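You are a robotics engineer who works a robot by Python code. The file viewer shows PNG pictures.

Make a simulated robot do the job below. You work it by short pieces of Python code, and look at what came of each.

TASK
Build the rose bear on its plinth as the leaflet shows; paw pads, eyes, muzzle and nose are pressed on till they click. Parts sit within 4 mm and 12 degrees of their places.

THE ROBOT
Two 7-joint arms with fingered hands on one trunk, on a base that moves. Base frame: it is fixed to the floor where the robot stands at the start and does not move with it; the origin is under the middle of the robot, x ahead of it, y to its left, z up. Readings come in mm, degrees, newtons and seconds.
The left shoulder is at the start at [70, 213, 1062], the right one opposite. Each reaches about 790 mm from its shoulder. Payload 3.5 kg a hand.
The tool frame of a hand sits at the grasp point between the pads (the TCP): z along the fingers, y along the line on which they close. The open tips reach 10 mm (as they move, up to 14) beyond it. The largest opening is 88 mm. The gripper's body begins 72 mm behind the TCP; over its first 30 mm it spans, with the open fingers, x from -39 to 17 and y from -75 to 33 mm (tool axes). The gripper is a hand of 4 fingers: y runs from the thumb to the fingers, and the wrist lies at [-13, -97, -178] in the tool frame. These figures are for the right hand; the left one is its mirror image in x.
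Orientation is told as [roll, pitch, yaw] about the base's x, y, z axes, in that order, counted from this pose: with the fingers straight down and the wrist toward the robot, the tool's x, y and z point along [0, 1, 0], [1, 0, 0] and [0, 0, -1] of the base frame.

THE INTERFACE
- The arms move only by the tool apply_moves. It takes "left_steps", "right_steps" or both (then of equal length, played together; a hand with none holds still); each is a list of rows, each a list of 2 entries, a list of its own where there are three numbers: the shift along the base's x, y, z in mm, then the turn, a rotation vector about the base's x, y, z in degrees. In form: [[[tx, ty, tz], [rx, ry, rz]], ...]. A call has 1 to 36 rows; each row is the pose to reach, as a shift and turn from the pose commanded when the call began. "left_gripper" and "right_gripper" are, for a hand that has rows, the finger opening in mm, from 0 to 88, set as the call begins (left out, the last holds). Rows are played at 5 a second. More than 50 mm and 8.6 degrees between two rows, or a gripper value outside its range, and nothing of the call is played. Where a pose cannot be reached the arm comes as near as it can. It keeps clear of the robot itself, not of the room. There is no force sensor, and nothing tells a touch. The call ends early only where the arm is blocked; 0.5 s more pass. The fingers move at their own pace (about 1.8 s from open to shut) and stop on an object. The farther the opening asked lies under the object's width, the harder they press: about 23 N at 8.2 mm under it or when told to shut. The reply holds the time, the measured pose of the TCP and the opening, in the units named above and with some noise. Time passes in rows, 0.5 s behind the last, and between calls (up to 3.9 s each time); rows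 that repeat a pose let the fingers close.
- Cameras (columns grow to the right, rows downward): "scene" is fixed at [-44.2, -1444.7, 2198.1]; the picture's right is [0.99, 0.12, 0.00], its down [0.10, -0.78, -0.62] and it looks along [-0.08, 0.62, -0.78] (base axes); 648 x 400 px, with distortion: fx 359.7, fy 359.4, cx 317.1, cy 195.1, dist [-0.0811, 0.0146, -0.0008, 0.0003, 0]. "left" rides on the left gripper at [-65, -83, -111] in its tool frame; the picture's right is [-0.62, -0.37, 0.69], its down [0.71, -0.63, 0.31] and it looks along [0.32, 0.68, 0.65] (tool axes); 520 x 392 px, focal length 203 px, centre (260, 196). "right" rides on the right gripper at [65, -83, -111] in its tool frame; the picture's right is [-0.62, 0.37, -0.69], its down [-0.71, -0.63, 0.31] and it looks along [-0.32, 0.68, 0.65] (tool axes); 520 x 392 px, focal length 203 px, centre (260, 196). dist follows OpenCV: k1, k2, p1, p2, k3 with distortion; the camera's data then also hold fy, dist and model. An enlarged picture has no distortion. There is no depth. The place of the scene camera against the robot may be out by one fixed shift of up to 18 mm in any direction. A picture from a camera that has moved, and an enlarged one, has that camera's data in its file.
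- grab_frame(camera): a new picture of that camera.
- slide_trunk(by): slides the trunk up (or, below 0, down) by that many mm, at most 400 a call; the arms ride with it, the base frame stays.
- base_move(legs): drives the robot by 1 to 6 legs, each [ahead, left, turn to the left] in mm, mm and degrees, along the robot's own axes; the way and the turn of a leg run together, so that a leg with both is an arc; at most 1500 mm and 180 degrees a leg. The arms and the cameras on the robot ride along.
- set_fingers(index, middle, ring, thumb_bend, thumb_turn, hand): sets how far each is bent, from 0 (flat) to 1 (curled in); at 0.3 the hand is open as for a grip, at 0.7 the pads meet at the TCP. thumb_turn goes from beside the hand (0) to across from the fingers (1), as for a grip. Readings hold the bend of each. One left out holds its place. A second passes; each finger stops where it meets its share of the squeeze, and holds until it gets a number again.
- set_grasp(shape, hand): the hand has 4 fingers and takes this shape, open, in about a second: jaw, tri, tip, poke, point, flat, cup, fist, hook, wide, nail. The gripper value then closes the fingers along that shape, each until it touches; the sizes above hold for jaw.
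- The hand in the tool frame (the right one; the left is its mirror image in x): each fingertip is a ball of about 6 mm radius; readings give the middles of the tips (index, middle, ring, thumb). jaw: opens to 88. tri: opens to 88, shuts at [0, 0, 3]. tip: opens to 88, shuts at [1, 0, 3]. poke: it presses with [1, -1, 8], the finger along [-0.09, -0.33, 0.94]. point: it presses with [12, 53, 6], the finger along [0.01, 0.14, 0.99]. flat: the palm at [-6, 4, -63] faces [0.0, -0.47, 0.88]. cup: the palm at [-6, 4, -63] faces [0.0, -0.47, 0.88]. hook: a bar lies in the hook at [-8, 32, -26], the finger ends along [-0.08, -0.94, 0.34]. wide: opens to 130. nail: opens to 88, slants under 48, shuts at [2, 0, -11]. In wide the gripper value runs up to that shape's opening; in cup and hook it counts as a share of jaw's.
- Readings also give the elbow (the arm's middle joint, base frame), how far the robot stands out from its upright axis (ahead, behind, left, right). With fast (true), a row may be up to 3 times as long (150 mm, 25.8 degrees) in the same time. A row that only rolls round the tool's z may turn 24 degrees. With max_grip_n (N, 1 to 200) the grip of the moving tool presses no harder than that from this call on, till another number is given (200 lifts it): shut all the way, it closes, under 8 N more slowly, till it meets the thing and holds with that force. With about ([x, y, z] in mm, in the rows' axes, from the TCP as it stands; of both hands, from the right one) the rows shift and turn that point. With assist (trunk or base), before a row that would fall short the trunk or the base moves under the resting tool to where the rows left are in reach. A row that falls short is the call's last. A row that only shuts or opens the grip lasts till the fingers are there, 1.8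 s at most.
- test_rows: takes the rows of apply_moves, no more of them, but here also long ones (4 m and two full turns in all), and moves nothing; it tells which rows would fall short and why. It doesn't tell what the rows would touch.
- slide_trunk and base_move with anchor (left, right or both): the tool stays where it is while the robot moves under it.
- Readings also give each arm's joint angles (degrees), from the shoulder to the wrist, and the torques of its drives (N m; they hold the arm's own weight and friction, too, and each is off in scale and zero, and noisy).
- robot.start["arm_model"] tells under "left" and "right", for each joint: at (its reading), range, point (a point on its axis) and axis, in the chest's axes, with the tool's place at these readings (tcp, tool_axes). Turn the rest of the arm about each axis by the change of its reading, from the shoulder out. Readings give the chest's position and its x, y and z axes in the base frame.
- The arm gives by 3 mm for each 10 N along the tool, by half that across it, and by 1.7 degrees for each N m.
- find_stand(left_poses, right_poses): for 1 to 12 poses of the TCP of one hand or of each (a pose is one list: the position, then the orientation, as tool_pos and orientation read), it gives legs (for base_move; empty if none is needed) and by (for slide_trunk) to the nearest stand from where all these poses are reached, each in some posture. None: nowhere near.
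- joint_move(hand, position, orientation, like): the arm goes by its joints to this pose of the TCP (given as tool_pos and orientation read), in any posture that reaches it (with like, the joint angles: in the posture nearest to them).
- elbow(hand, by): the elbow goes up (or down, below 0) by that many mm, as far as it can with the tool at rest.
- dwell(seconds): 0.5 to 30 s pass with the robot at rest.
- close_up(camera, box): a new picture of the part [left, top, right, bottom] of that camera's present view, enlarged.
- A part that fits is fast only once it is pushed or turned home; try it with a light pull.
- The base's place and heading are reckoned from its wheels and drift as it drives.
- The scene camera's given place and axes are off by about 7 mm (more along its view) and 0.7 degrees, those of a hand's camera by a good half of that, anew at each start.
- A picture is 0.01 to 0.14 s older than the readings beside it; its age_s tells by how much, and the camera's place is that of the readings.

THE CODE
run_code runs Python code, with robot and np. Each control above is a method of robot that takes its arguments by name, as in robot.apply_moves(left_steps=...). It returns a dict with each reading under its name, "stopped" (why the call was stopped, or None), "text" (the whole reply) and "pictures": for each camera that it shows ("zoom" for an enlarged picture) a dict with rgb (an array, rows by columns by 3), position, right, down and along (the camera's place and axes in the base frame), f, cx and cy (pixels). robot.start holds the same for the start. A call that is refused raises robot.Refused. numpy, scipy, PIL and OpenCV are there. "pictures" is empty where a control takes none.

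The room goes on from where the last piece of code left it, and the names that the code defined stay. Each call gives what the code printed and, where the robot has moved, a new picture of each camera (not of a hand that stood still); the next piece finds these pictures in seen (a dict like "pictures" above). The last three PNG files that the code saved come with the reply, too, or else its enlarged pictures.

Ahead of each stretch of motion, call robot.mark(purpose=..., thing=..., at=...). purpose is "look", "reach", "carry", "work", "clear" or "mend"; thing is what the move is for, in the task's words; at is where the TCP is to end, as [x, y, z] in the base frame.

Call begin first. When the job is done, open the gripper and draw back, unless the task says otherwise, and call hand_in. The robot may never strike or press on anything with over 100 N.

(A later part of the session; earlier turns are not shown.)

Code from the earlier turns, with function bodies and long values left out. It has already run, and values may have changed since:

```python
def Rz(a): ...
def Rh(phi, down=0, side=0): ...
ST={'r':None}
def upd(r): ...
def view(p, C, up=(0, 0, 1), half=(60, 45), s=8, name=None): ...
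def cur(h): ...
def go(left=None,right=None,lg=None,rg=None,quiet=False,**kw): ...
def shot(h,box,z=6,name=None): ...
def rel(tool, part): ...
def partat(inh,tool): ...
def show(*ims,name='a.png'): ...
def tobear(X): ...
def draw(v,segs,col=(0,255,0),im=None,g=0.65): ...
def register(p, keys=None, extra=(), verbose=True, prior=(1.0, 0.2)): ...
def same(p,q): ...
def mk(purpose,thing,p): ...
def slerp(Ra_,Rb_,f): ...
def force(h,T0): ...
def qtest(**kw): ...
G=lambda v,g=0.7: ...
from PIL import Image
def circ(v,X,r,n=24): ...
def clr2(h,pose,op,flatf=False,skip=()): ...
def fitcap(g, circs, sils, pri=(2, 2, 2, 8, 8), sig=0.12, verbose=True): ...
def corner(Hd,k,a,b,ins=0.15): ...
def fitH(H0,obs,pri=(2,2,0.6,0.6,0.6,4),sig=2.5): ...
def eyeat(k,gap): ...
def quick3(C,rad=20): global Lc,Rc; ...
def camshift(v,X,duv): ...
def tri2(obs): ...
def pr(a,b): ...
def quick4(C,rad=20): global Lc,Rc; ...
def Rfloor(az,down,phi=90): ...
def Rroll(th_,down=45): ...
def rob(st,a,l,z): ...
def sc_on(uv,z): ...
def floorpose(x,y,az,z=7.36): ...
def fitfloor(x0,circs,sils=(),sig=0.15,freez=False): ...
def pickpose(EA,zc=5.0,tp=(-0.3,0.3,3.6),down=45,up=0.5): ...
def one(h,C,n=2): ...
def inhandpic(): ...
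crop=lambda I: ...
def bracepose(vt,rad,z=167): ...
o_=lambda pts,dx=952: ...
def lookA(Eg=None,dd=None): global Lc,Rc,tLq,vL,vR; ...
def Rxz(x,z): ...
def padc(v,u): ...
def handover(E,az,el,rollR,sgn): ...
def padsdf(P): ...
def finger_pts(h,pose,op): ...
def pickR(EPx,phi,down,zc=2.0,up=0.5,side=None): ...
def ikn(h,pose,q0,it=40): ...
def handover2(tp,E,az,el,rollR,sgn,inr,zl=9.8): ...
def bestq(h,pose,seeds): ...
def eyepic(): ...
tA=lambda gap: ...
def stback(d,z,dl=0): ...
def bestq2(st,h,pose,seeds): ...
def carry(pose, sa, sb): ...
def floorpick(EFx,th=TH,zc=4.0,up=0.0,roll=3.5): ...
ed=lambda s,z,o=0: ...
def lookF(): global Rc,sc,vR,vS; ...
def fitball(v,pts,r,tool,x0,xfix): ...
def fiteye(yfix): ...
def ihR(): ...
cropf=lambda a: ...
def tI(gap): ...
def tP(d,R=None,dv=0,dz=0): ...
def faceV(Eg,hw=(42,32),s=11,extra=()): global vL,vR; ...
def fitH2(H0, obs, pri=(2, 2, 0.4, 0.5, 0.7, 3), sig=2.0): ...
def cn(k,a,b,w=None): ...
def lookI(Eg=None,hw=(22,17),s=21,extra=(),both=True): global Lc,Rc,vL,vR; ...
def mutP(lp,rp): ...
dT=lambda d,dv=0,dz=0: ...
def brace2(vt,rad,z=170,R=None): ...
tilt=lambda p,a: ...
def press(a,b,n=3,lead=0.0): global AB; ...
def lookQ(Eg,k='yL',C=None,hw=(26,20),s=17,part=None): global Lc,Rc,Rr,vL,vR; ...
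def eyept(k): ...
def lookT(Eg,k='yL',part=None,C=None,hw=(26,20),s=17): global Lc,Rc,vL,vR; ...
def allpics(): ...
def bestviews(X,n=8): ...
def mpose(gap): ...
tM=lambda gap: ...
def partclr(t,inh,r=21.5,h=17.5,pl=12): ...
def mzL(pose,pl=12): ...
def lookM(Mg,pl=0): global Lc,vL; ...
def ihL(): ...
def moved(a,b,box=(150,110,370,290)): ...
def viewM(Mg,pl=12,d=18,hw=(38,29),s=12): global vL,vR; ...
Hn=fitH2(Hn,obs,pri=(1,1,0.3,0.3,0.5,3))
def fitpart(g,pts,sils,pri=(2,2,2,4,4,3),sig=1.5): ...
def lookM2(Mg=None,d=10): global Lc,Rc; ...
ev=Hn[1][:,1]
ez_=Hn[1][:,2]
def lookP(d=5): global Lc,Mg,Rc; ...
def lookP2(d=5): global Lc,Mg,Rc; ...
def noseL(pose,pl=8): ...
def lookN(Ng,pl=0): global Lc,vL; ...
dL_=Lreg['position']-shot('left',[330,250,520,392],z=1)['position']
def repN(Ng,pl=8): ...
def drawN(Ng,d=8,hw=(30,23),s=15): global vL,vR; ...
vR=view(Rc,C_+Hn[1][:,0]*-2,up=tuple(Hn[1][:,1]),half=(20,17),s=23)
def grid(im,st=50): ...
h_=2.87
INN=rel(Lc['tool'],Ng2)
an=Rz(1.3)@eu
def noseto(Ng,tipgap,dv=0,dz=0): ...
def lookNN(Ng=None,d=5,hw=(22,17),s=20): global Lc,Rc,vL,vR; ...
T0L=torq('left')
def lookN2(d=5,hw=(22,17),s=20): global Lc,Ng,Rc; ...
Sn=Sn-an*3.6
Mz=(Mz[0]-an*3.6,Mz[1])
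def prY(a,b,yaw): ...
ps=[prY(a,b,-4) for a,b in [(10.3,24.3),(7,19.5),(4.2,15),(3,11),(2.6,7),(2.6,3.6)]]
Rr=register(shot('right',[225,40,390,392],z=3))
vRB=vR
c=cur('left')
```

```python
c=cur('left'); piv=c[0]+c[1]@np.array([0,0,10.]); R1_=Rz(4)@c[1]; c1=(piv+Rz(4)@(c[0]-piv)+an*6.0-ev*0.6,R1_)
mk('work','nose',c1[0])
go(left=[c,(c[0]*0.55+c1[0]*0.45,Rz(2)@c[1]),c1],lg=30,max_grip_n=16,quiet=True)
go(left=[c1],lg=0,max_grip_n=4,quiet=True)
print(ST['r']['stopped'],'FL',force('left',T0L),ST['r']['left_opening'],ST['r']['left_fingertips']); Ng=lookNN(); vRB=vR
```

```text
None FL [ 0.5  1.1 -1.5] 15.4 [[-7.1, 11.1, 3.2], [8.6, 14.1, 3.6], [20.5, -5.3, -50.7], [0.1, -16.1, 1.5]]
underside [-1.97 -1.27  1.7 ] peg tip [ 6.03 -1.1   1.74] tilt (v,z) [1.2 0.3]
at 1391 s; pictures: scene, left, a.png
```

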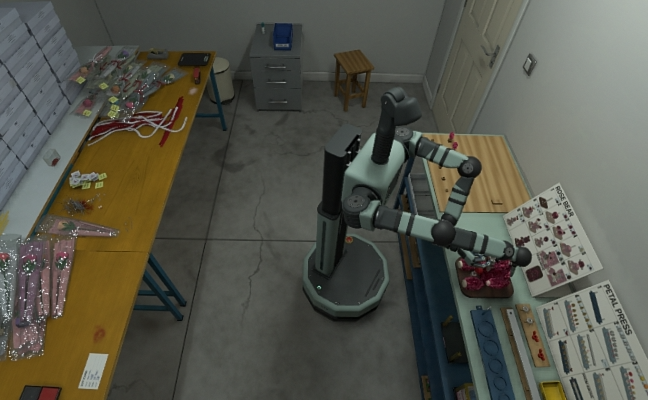

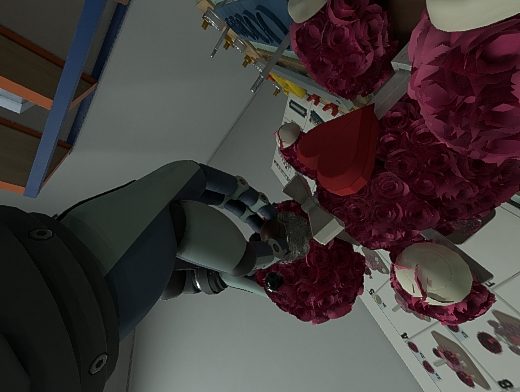

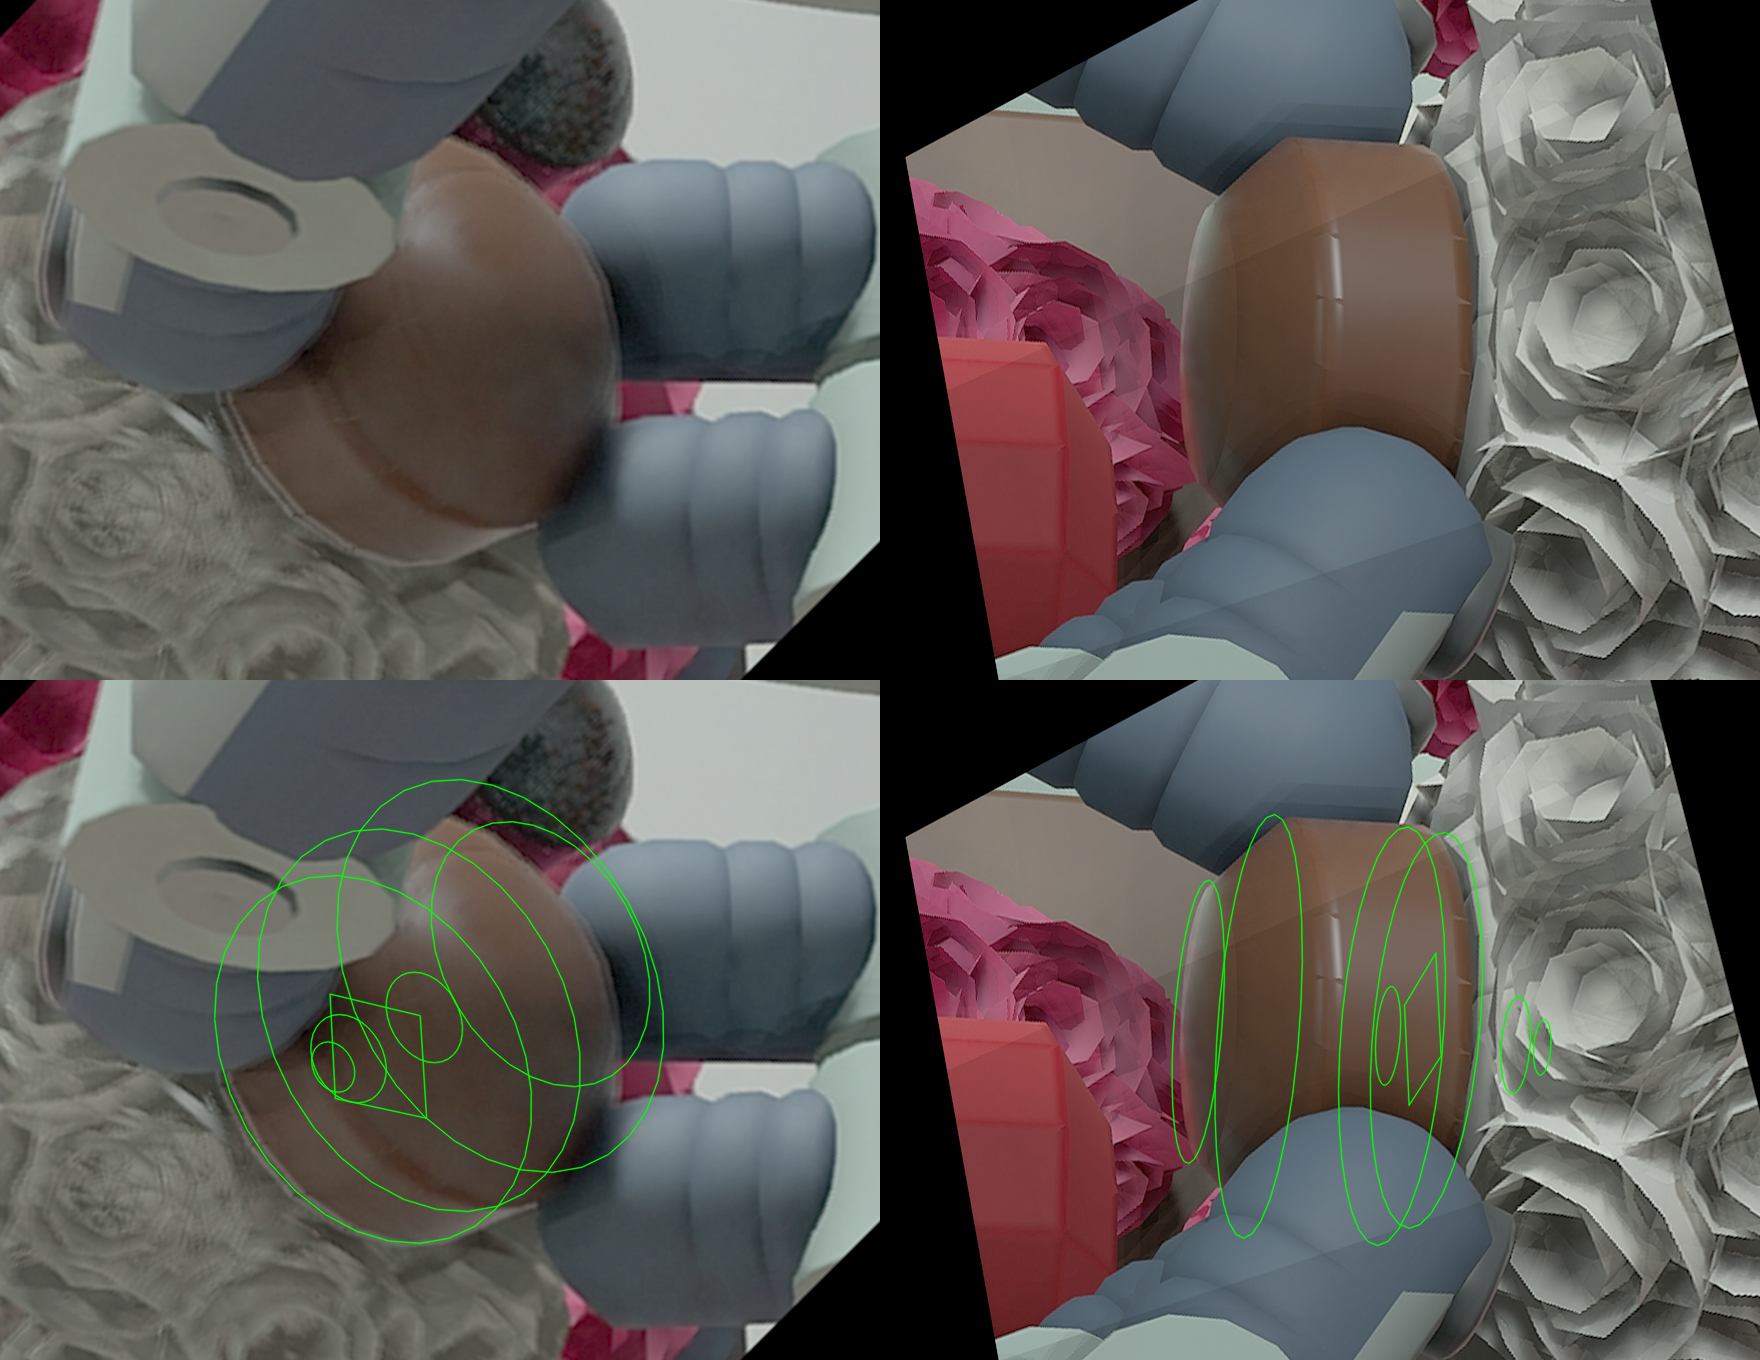

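```python
c=cur('left'); mk('work','nose',c[0]-an*4.5)
go(left=[(c[0]-an*1.2-ev*0.5,c[1]),(c[0]-an*2.9-ev*1.2,c[1]),(c[0]-an*4.6-ev*1.8,c[1])],quiet=True)
print(ST['r']['stopped'],'FL',force('left',T0L),ST['r']['left_opening']); Ng=lookNN()
show(G(vRB,0.6),G(vR,0.6))
```

```text
None FL [-0.3 -0.6 -1.2] 14.8
underside [-5.06 -2.78  1.56] peg tip [ 2.94 -2.59  1.59] tilt (v,z) [1.4 0.2]
at 1397 s; pictures: scene, a.png
```

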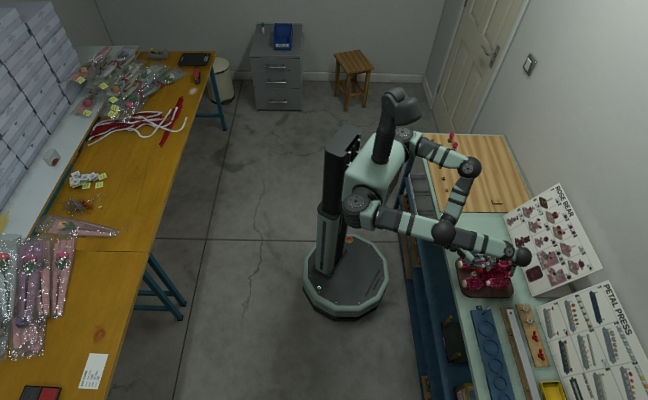

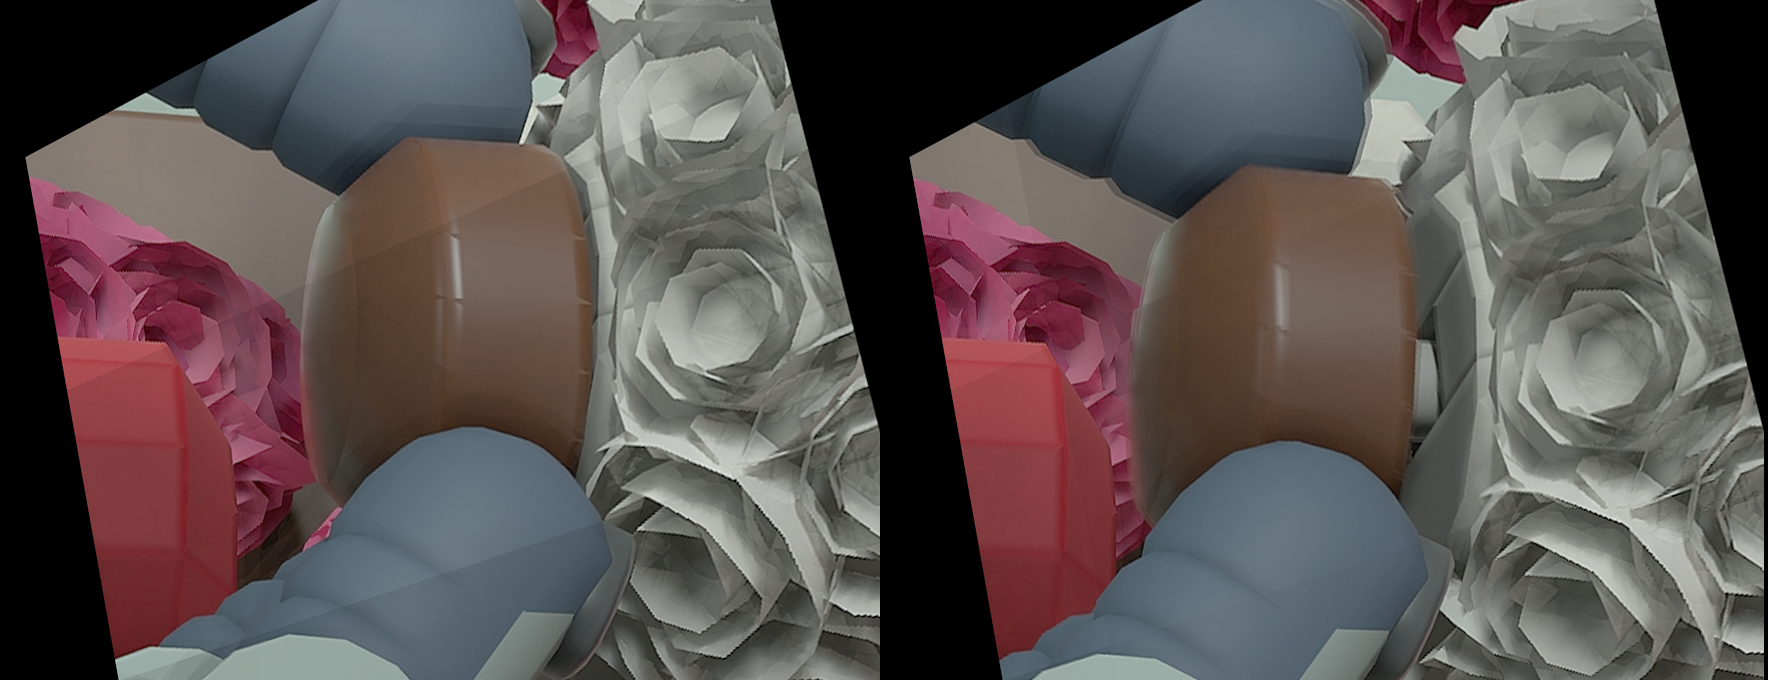

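```python
c=cur('left'); mk('mend','nose',c[0]-an*7)
go(left=[(c[0]-an*1.5,c[1]),(c[0]-an*4.2,c[1]),(c[0]-an*7,c[1])],lg=0,max_grip_n=8,quiet=True)
print(ST['r']['stopped'],'FL',force('left',T0L),ST['r']['left_opening'],ST['r']['left_fingertips'],ST['r']['time_s'])
Lc=one('left',Sn-an*8,n=1); Lc['position']=Lc['position']+dL_; Lc['tool']=(Lc['tool'][0]+dL_,Lc['tool'][1])
Rc=same(shot('right',[35,90,145,195],z=6),Rr); Ng=partat(INN,Lc['tool']); repN(Ng)
vL=view(Lc,Sn-an*8,half=(20,17),s=23); vR=view(Rc,Sn-an*8,up=tuple(Hn[1][:,1]),half=(20,17),s=23)
Image.fromarray(np.hstack([grid(G(vL,0.5)),np.zeros((782,80,3),np.uint8),grid(G(vR,0.55))])).save('a.png')
```

```text
None FL [-2.4  1.   1. ] 14.2 [[-7.1, 11.9, 2.2], [8.8, 11.4, 4.7], [21.4, -4.4, -54.1], [0.2, -14.2, 1.7]] 1398.3
underside [-12.71  -3.56   2.12] peg tip [-4.71 -3.36  2.14] tilt (v,z) [1.4 0.1]
at 1401 s; pictures: scene, left, a.png
```

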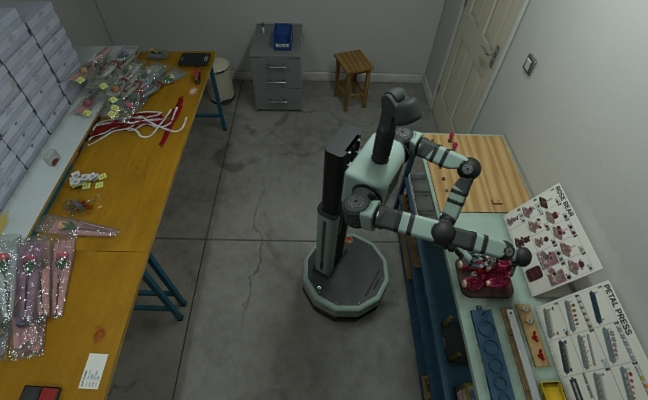

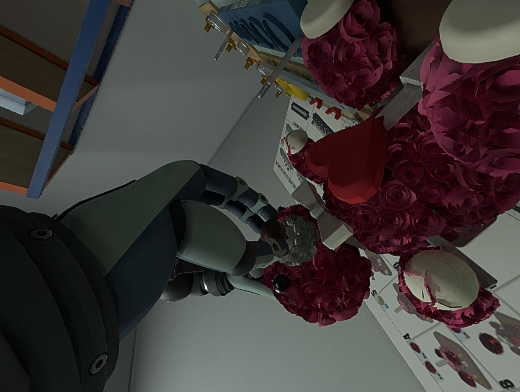

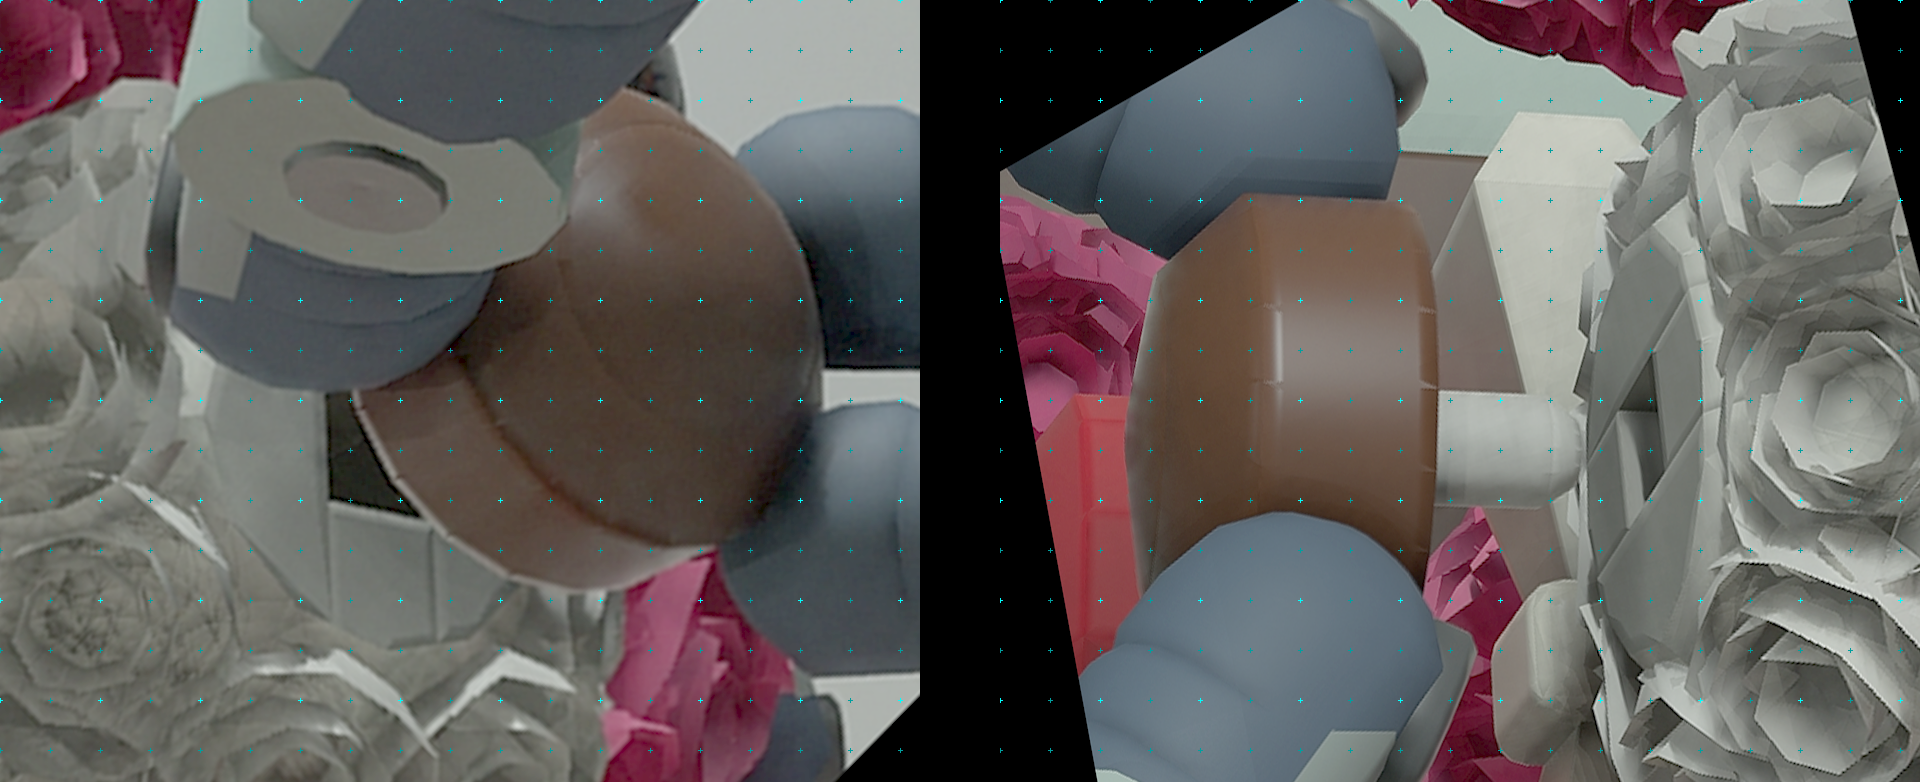

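```python
pts=[(vL,(-h_,-h_,17.8),(428,520)),(vL,(-h_,h_,17.8),(329,500)),
     (vR,(h_,h_,17.8),(653,342)),(vR,(h_,-h_,17.8),(664,465)),(vR,(-h_,-h_,17.8),(627,533)),(vR,(-h_,h_,17.8),(617,410))]
Mz2=fitpart(Mz,[(v,l,np.array(u,float)) for v,l,u in pts],[],pri=(2,2,2,1,1,2),sig=2.5)
print('hole rel',np.round((Mz2[0]+Mz2[1][:,2]*17.8-Sn)@Hn[1],2))
Ng2=fitcap((Ng[0]+an*1.5,Ng[1]),[(vL,6.6,10.25,[(460,350),(490,415),(550,485),(615,528),(670,545)]),(vL,0.1,10.3,[(355,400),(398,480),(450,540),(512,580),(580,594)]),(vR,0,10.3,[(420,220),(436,310),(438,390),(436,470),(428,560)])],
   [(vR,2.45,[(445,392),(540,394),(445,506),(535,508)]),(vR,10.35,[(260,194),(400,203)])])
Mz=Mz2; Sn=Mz[0]+Mz[1][:,2]*17.8; repN(Ng2); print(np.round(rel(Lc['tool'],Ng2)[0],2))
show(draw(vL,noseL(Ng2,8)+mzL(Mz,0)[32:],g=0.55),draw(vR,noseL(Ng2,8)+mzL(Mz,0)[32:],g=0.55))
```

```text
[ 0.09 -1.22  0.24  0.87 -0.13 -0.35] [ 5.2  0.7  2.7  0.6  0.5  0.6 -0.3 -0.7  0.1 -5.8  0.8 -3. ]
hole rel [ 0.03 -1.49  0.21]
x [ 0.03  0.52 -1.9  -0.12  0.72] res [ 0.7  0.4  1.   2.1  2.8  4.9  2.7  1.7  0.2  2.8  1.   0.7  0.5  0.2  1.1 -0.9  0.7  0.8 -0.4 -1.7 -0.8]
underside [-11.19  -1.51   0.  ] peg tip [-3.19 -1.32 -0.08] tilt (v,z) [ 1.3 -0.6]
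[0.33 0.63 8.84]
at 1401 s; pictures: a.png
```

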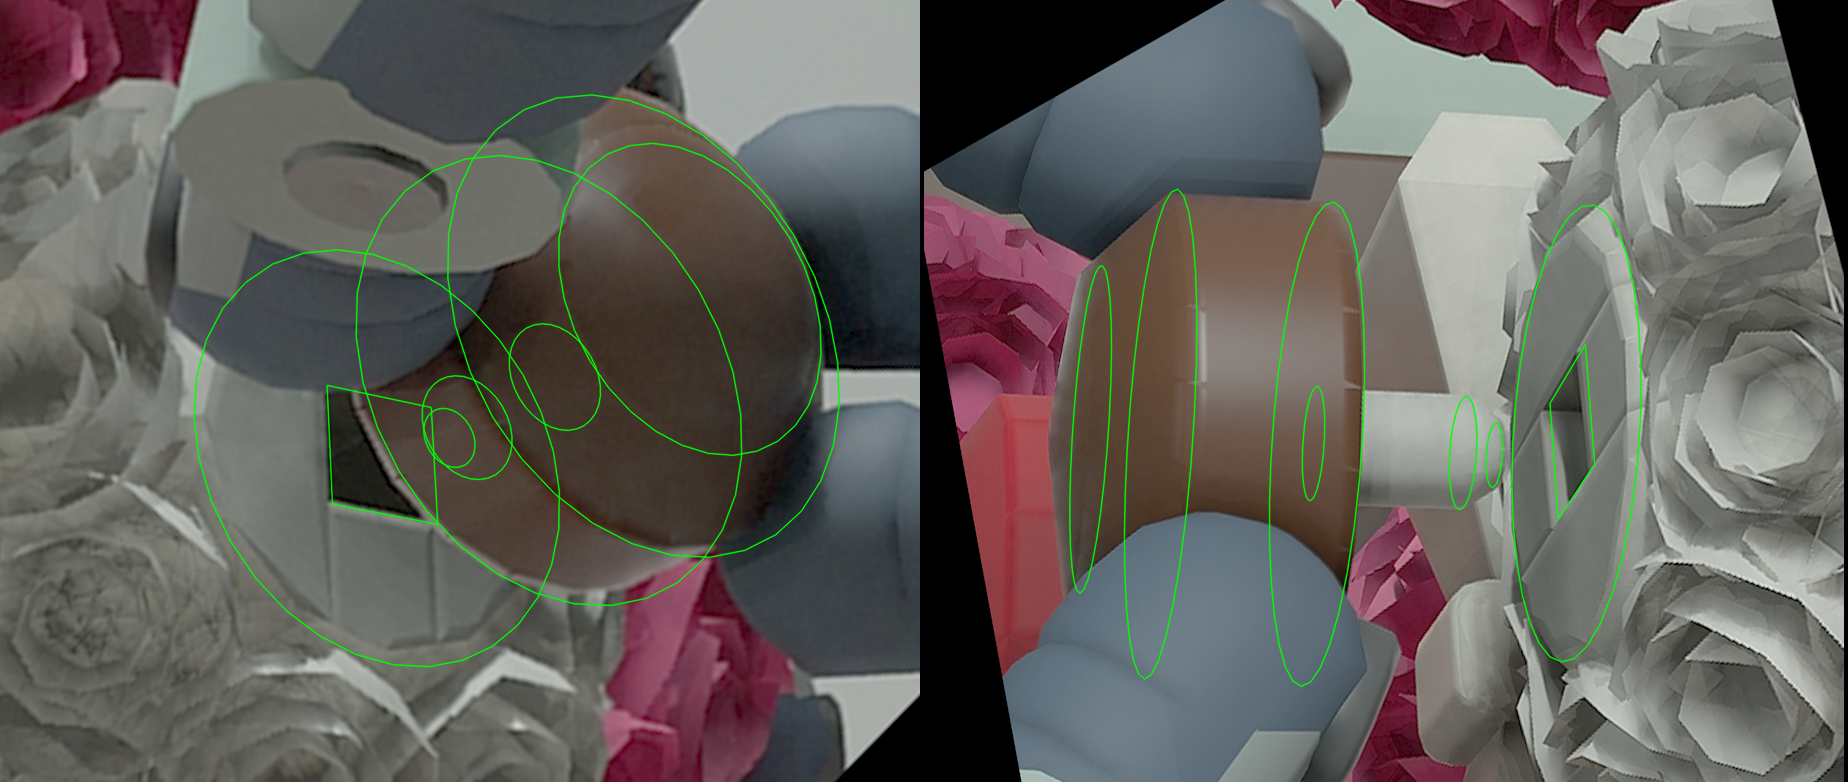

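```python
INN=rel(Lc['tool'],Ng2)
c=cur('left'); mk('mend','nose',c[0]+an*12)
go(left=[(c[0]+an*1.6+ev*0.9,c[1]),(c[0]+an*3.3+ev*1.3,c[1])],quiet=True)
def lookN1(d=5,hw=(22,17),s=20):
    global Lc,Rc,Ng
    Rc=same(shot('right',[40,90,150,195],z=6),Rr)
    Lc=one('left',Sn-an*d,n=1); Lc['position']=Lc['position']+dL_; Lc['tool']=(Lc['tool'][0]+dL_,Lc['tool'][1])
    Ng=partat(INN,Lc['tool']); repN(Ng); drawN(Ng,d,hw,s)
print(force('left',T0L)); lookN1()
```

```text
[-0.8  0.4  0.6]
underside [-7.99 -0.31 -0.34] peg tip [ 0.01 -0.12 -0.42] tilt (v,z) [ 1.3 -0.6]
at 1406 s; pictures: scene, left, a.png
```

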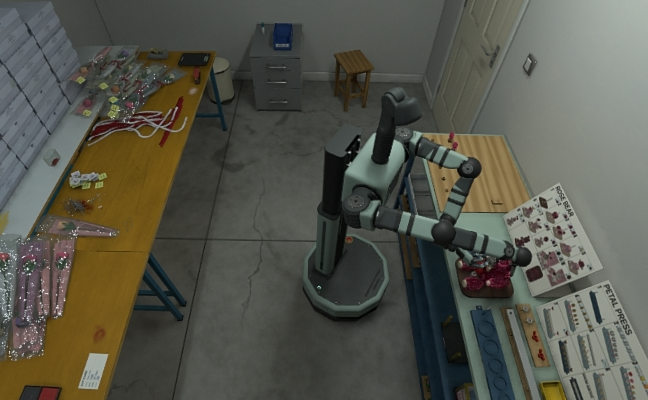

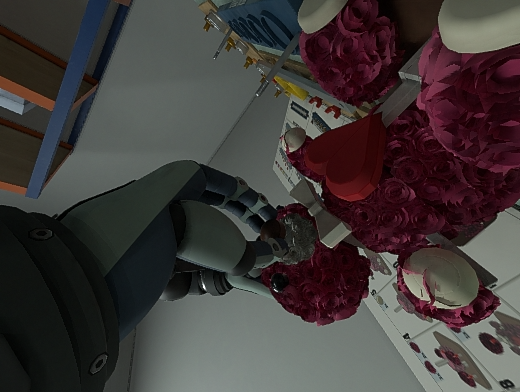

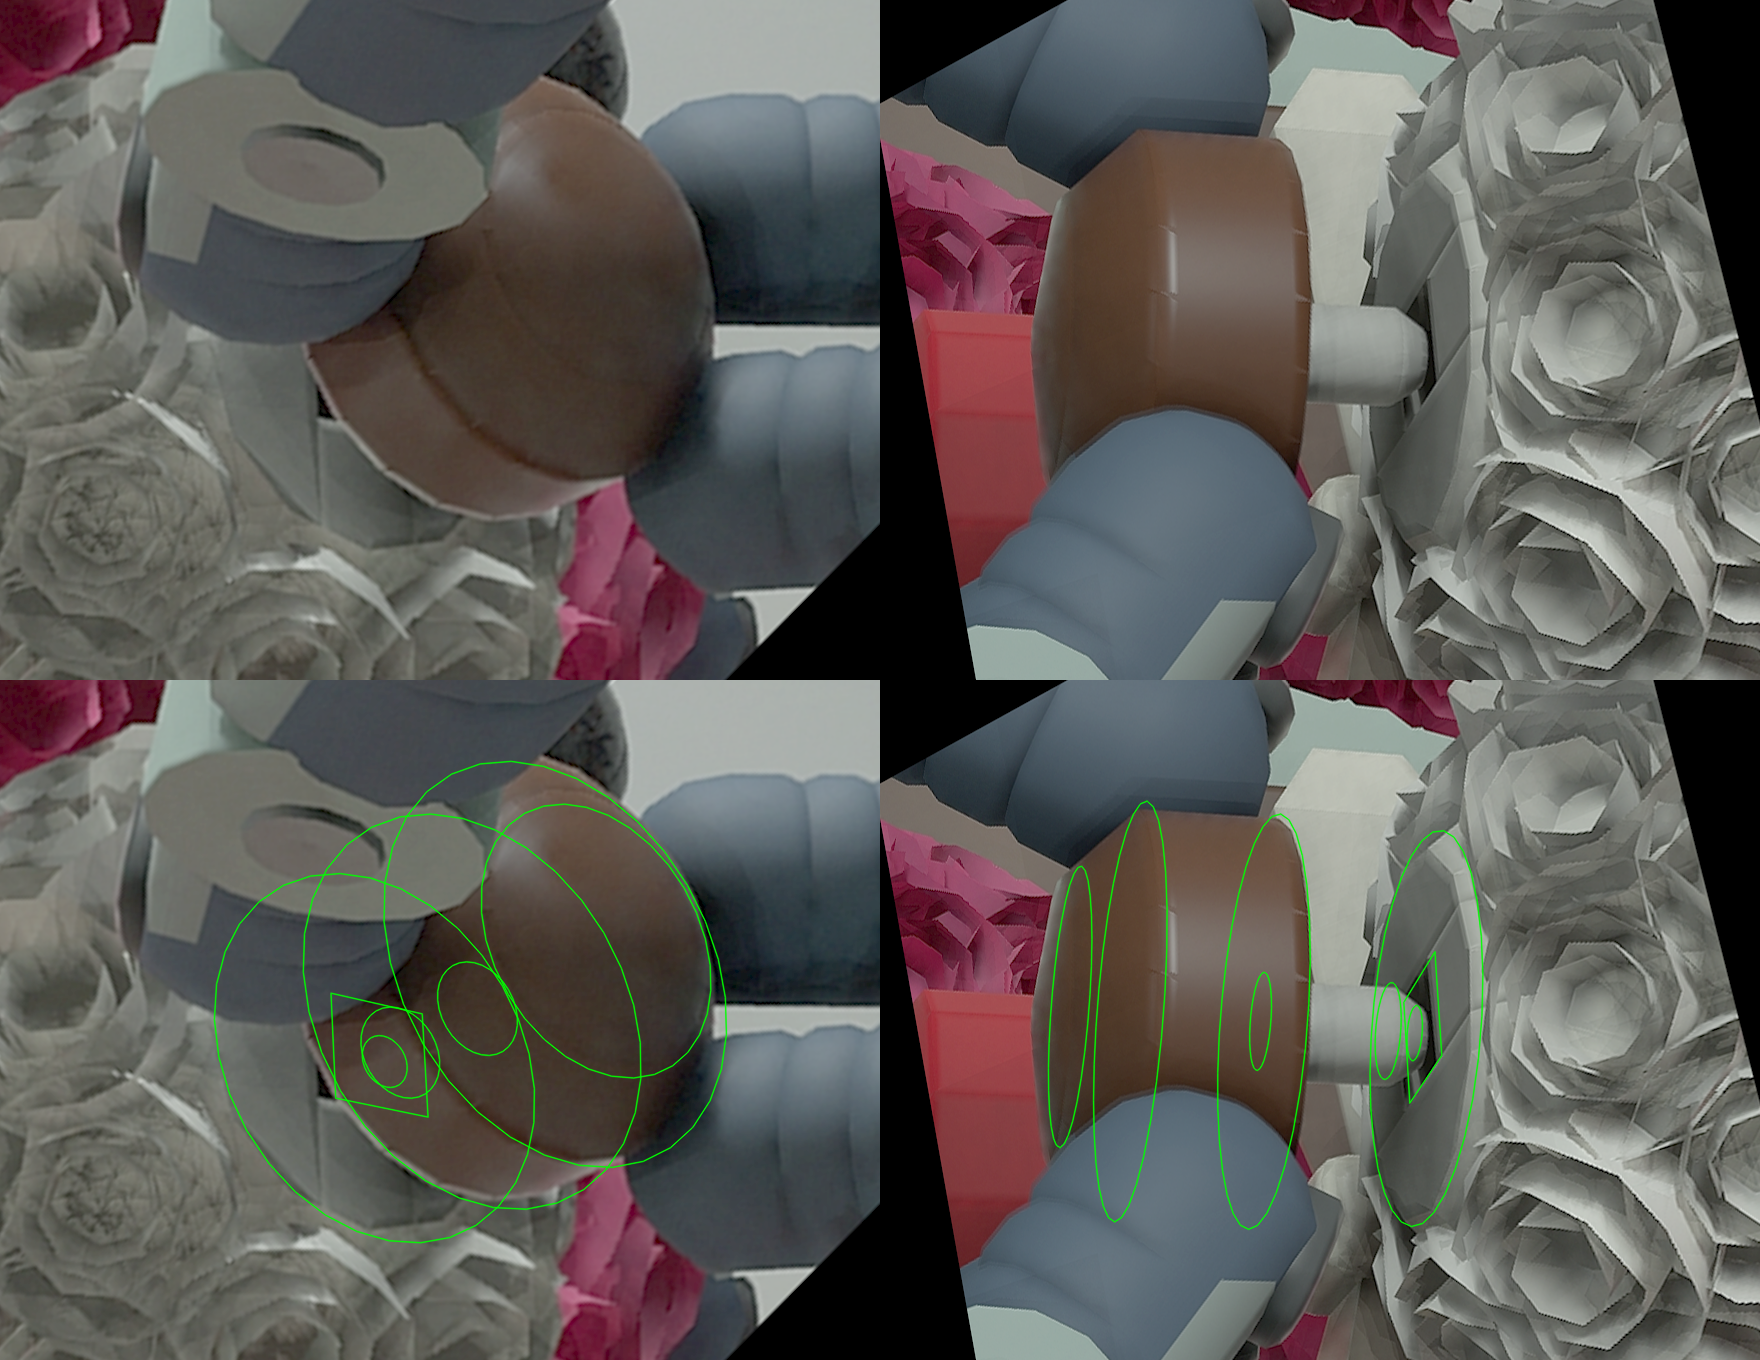

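```python
c=cur('left')
go(left=[(c[0]+an*x+ez_*0.3+ev*0.2,c[1]) for x in (2,4.5,7,9.2)],quiet=True)
print(force('left',T0L),ST['r']['left_opening']); lookN1()
```

```text
[ 2.2 -1.6 -1.9] 14.4
underside [-0.4   0.13 -1.46] peg tip [ 7.59  0.31 -1.53] tilt (v,z) [ 1.3 -0.5]
at 1412 s; pictures: scene, left, a.png
```

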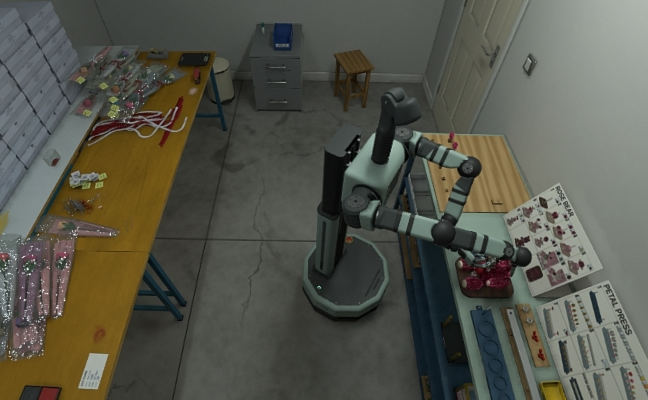

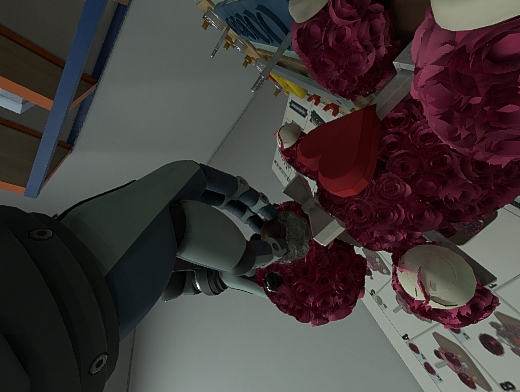

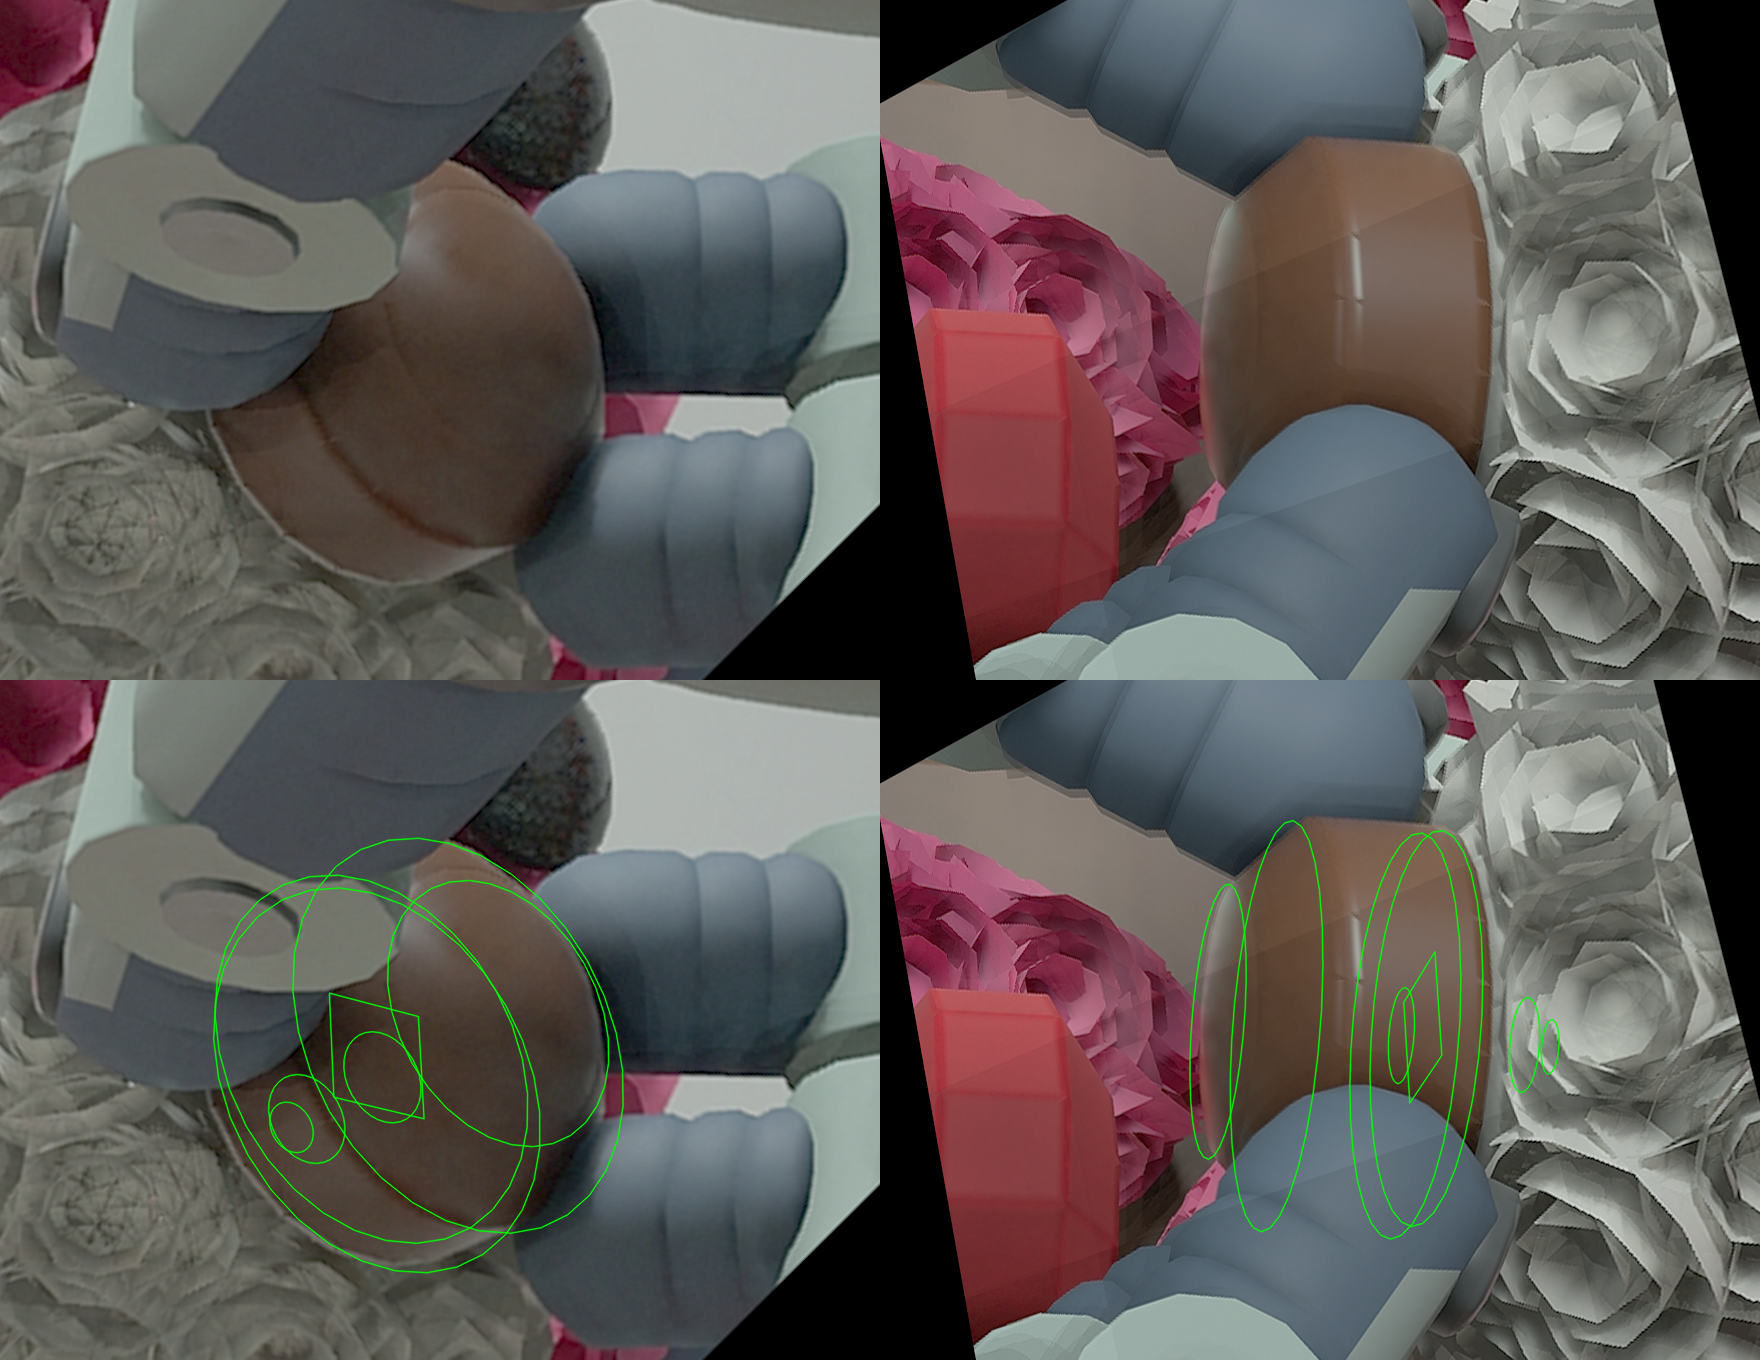

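```python
RP=Rh(88,0,-12); bc=np.array([-1.8,1.25,4.])
def pk(d): return (Sn-an*(16.3+d)-RP@bc,RP)
c=cur('left'); mk('clear','nose',pk(14)[0])
PP=[c,(c[0]-an*0.5,c[1]),(c[0]-an*5,c[1]),(c[0]-an*13,slerp(c[1],RP,0.2)),(c[0]*0.2+pk(14)[0]*0.8,slerp(c[1],RP,0.65)),pk(14)]
print([np.round(tobear(p[0]),1) for p in PP],[clr2('left',p,38,skip=('muzzleH',)) for p in PP],qtest(left=PP))
go(left=PP,lg=38,max_grip_n=200,quiet=True)
Rc=same(shot('right',[40,90,150,195],z=6),Rr); vR=view(Rc,Sn-an*5,up=tuple(Hn[1][:,1]),half=(22,17),s=20); show(G(vR,0.6),G(vRB,0.6)); print(ST['r']['time_s'])
```

```text
[array([-66.9,  -0.8, 147.2]), array([-67.4,  -0.8, 147.2]), array([-71.9,  -0.7, 147.2]), array([-79.9,  -0.6, 147.2]), array([-89.2,   0.9, 148.8]), array([-94.8,   1.4, 149.2])] [(14.6, 'bow'), (14.8, 'bow'), (17.1, 'bow'), (23.4, 'bow'), (29.6, 'bow'), (32.9, 'bow')] (True, 'test: every row is in reach')
1415.6
at 1418 s; pictures: scene, left, a.png
```

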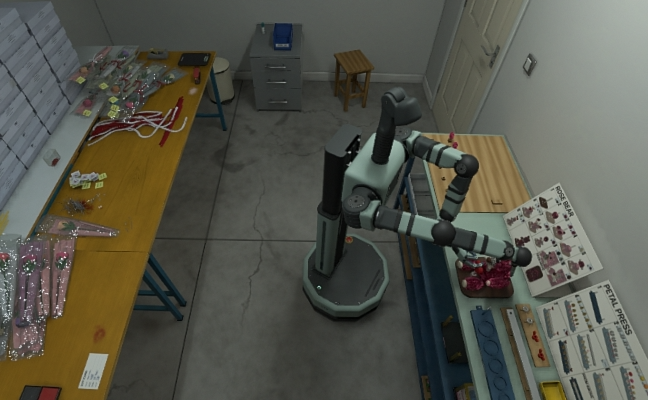

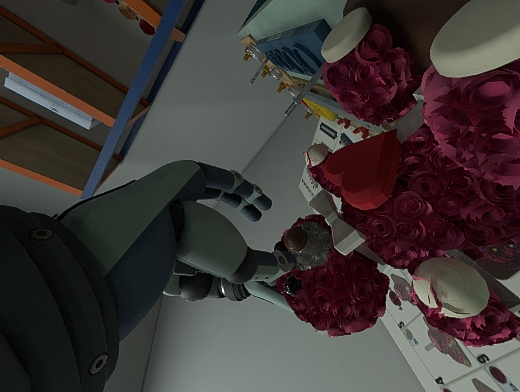

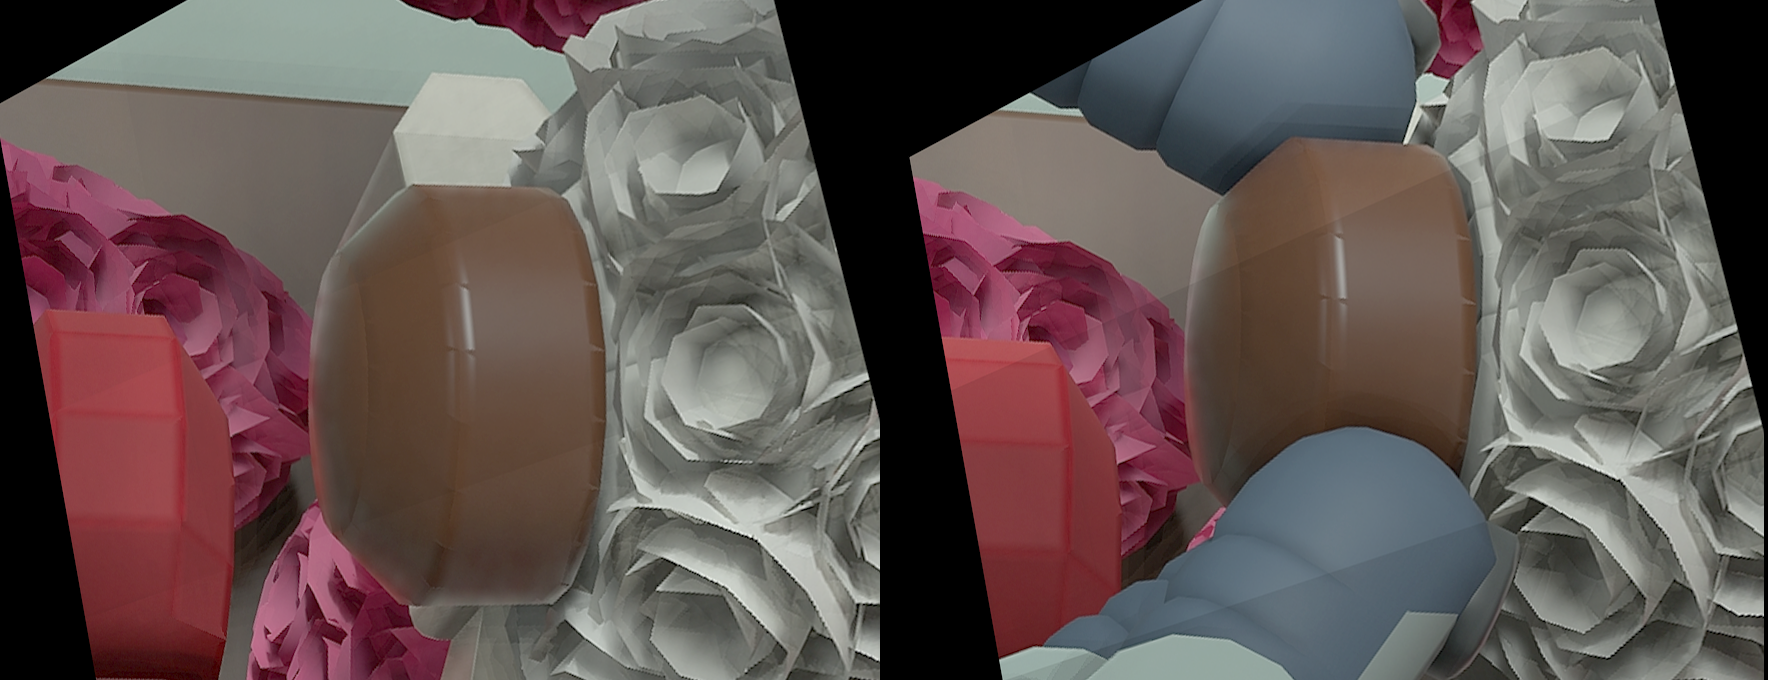

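```python
Sn=Sn-ev*2.0+an*0.2; Mz=(Mz[0]-ev*1.5+an*0.2,Mz[1]); an=Rz(2.5)@an
mk('work','nose',pk(0)[0])
upd(robot.set_grasp(shape='poke',hand='left'))
go(left=[pk(9),pk(4.5),pk(1.5)],quiet=True)
print(ST['r']['left_fingertips'],ST['r']['time_s'])
def lookK(d=12):
    global Lc,Rc,vL,vR
    C=Sn-an*d
    Rc=same(shot('right',[20,90,140,195],z=6),Rr)
    Lc=one('left',C,n=1); Lc['position']=Lc['position']+dL_; Lc['tool']=(Lc['tool'][0]+dL_,Lc['tool'][1])
    vL=view(Lc,C,half=(26,20),s=17); vR=view(Rc,C,up=tuple(Hn[1][:,1]),half=(26,20),s=17)
    X=Lc['tool'][0]+Lc['tool'][1]@bc; print('ball',np.round((X-Sn)@np.column_stack([an,np.cross([0,0,1.],an),[0,0,1]]),2))
    Nq=(Sn,np.column_stack([[0,0,1.],np.cross([0,0,1.],an),-an]))
    Image.fromarray(np.vstack([np.hstack([G(vL,0.55),G(vR,0.6)]),np.hstack([draw(vL,noseL(Nq,0)+circ(vL,X,5.8),g=0.55),draw(vR,noseL(Nq,0)+circ(vR,X,5.8),g=0.6)])])).save('a.png')
lookK()
```

```text
[[-1.9, 0.7, 2.5], [7.9, -2.9, -40.0], [20.8, -6.3, -46.6], [-4.6, -2.1, -35.2]] 1421.5
ball [-19.34   0.92  -0.98]
at 1425 s; pictures: scene, left, a.png
```

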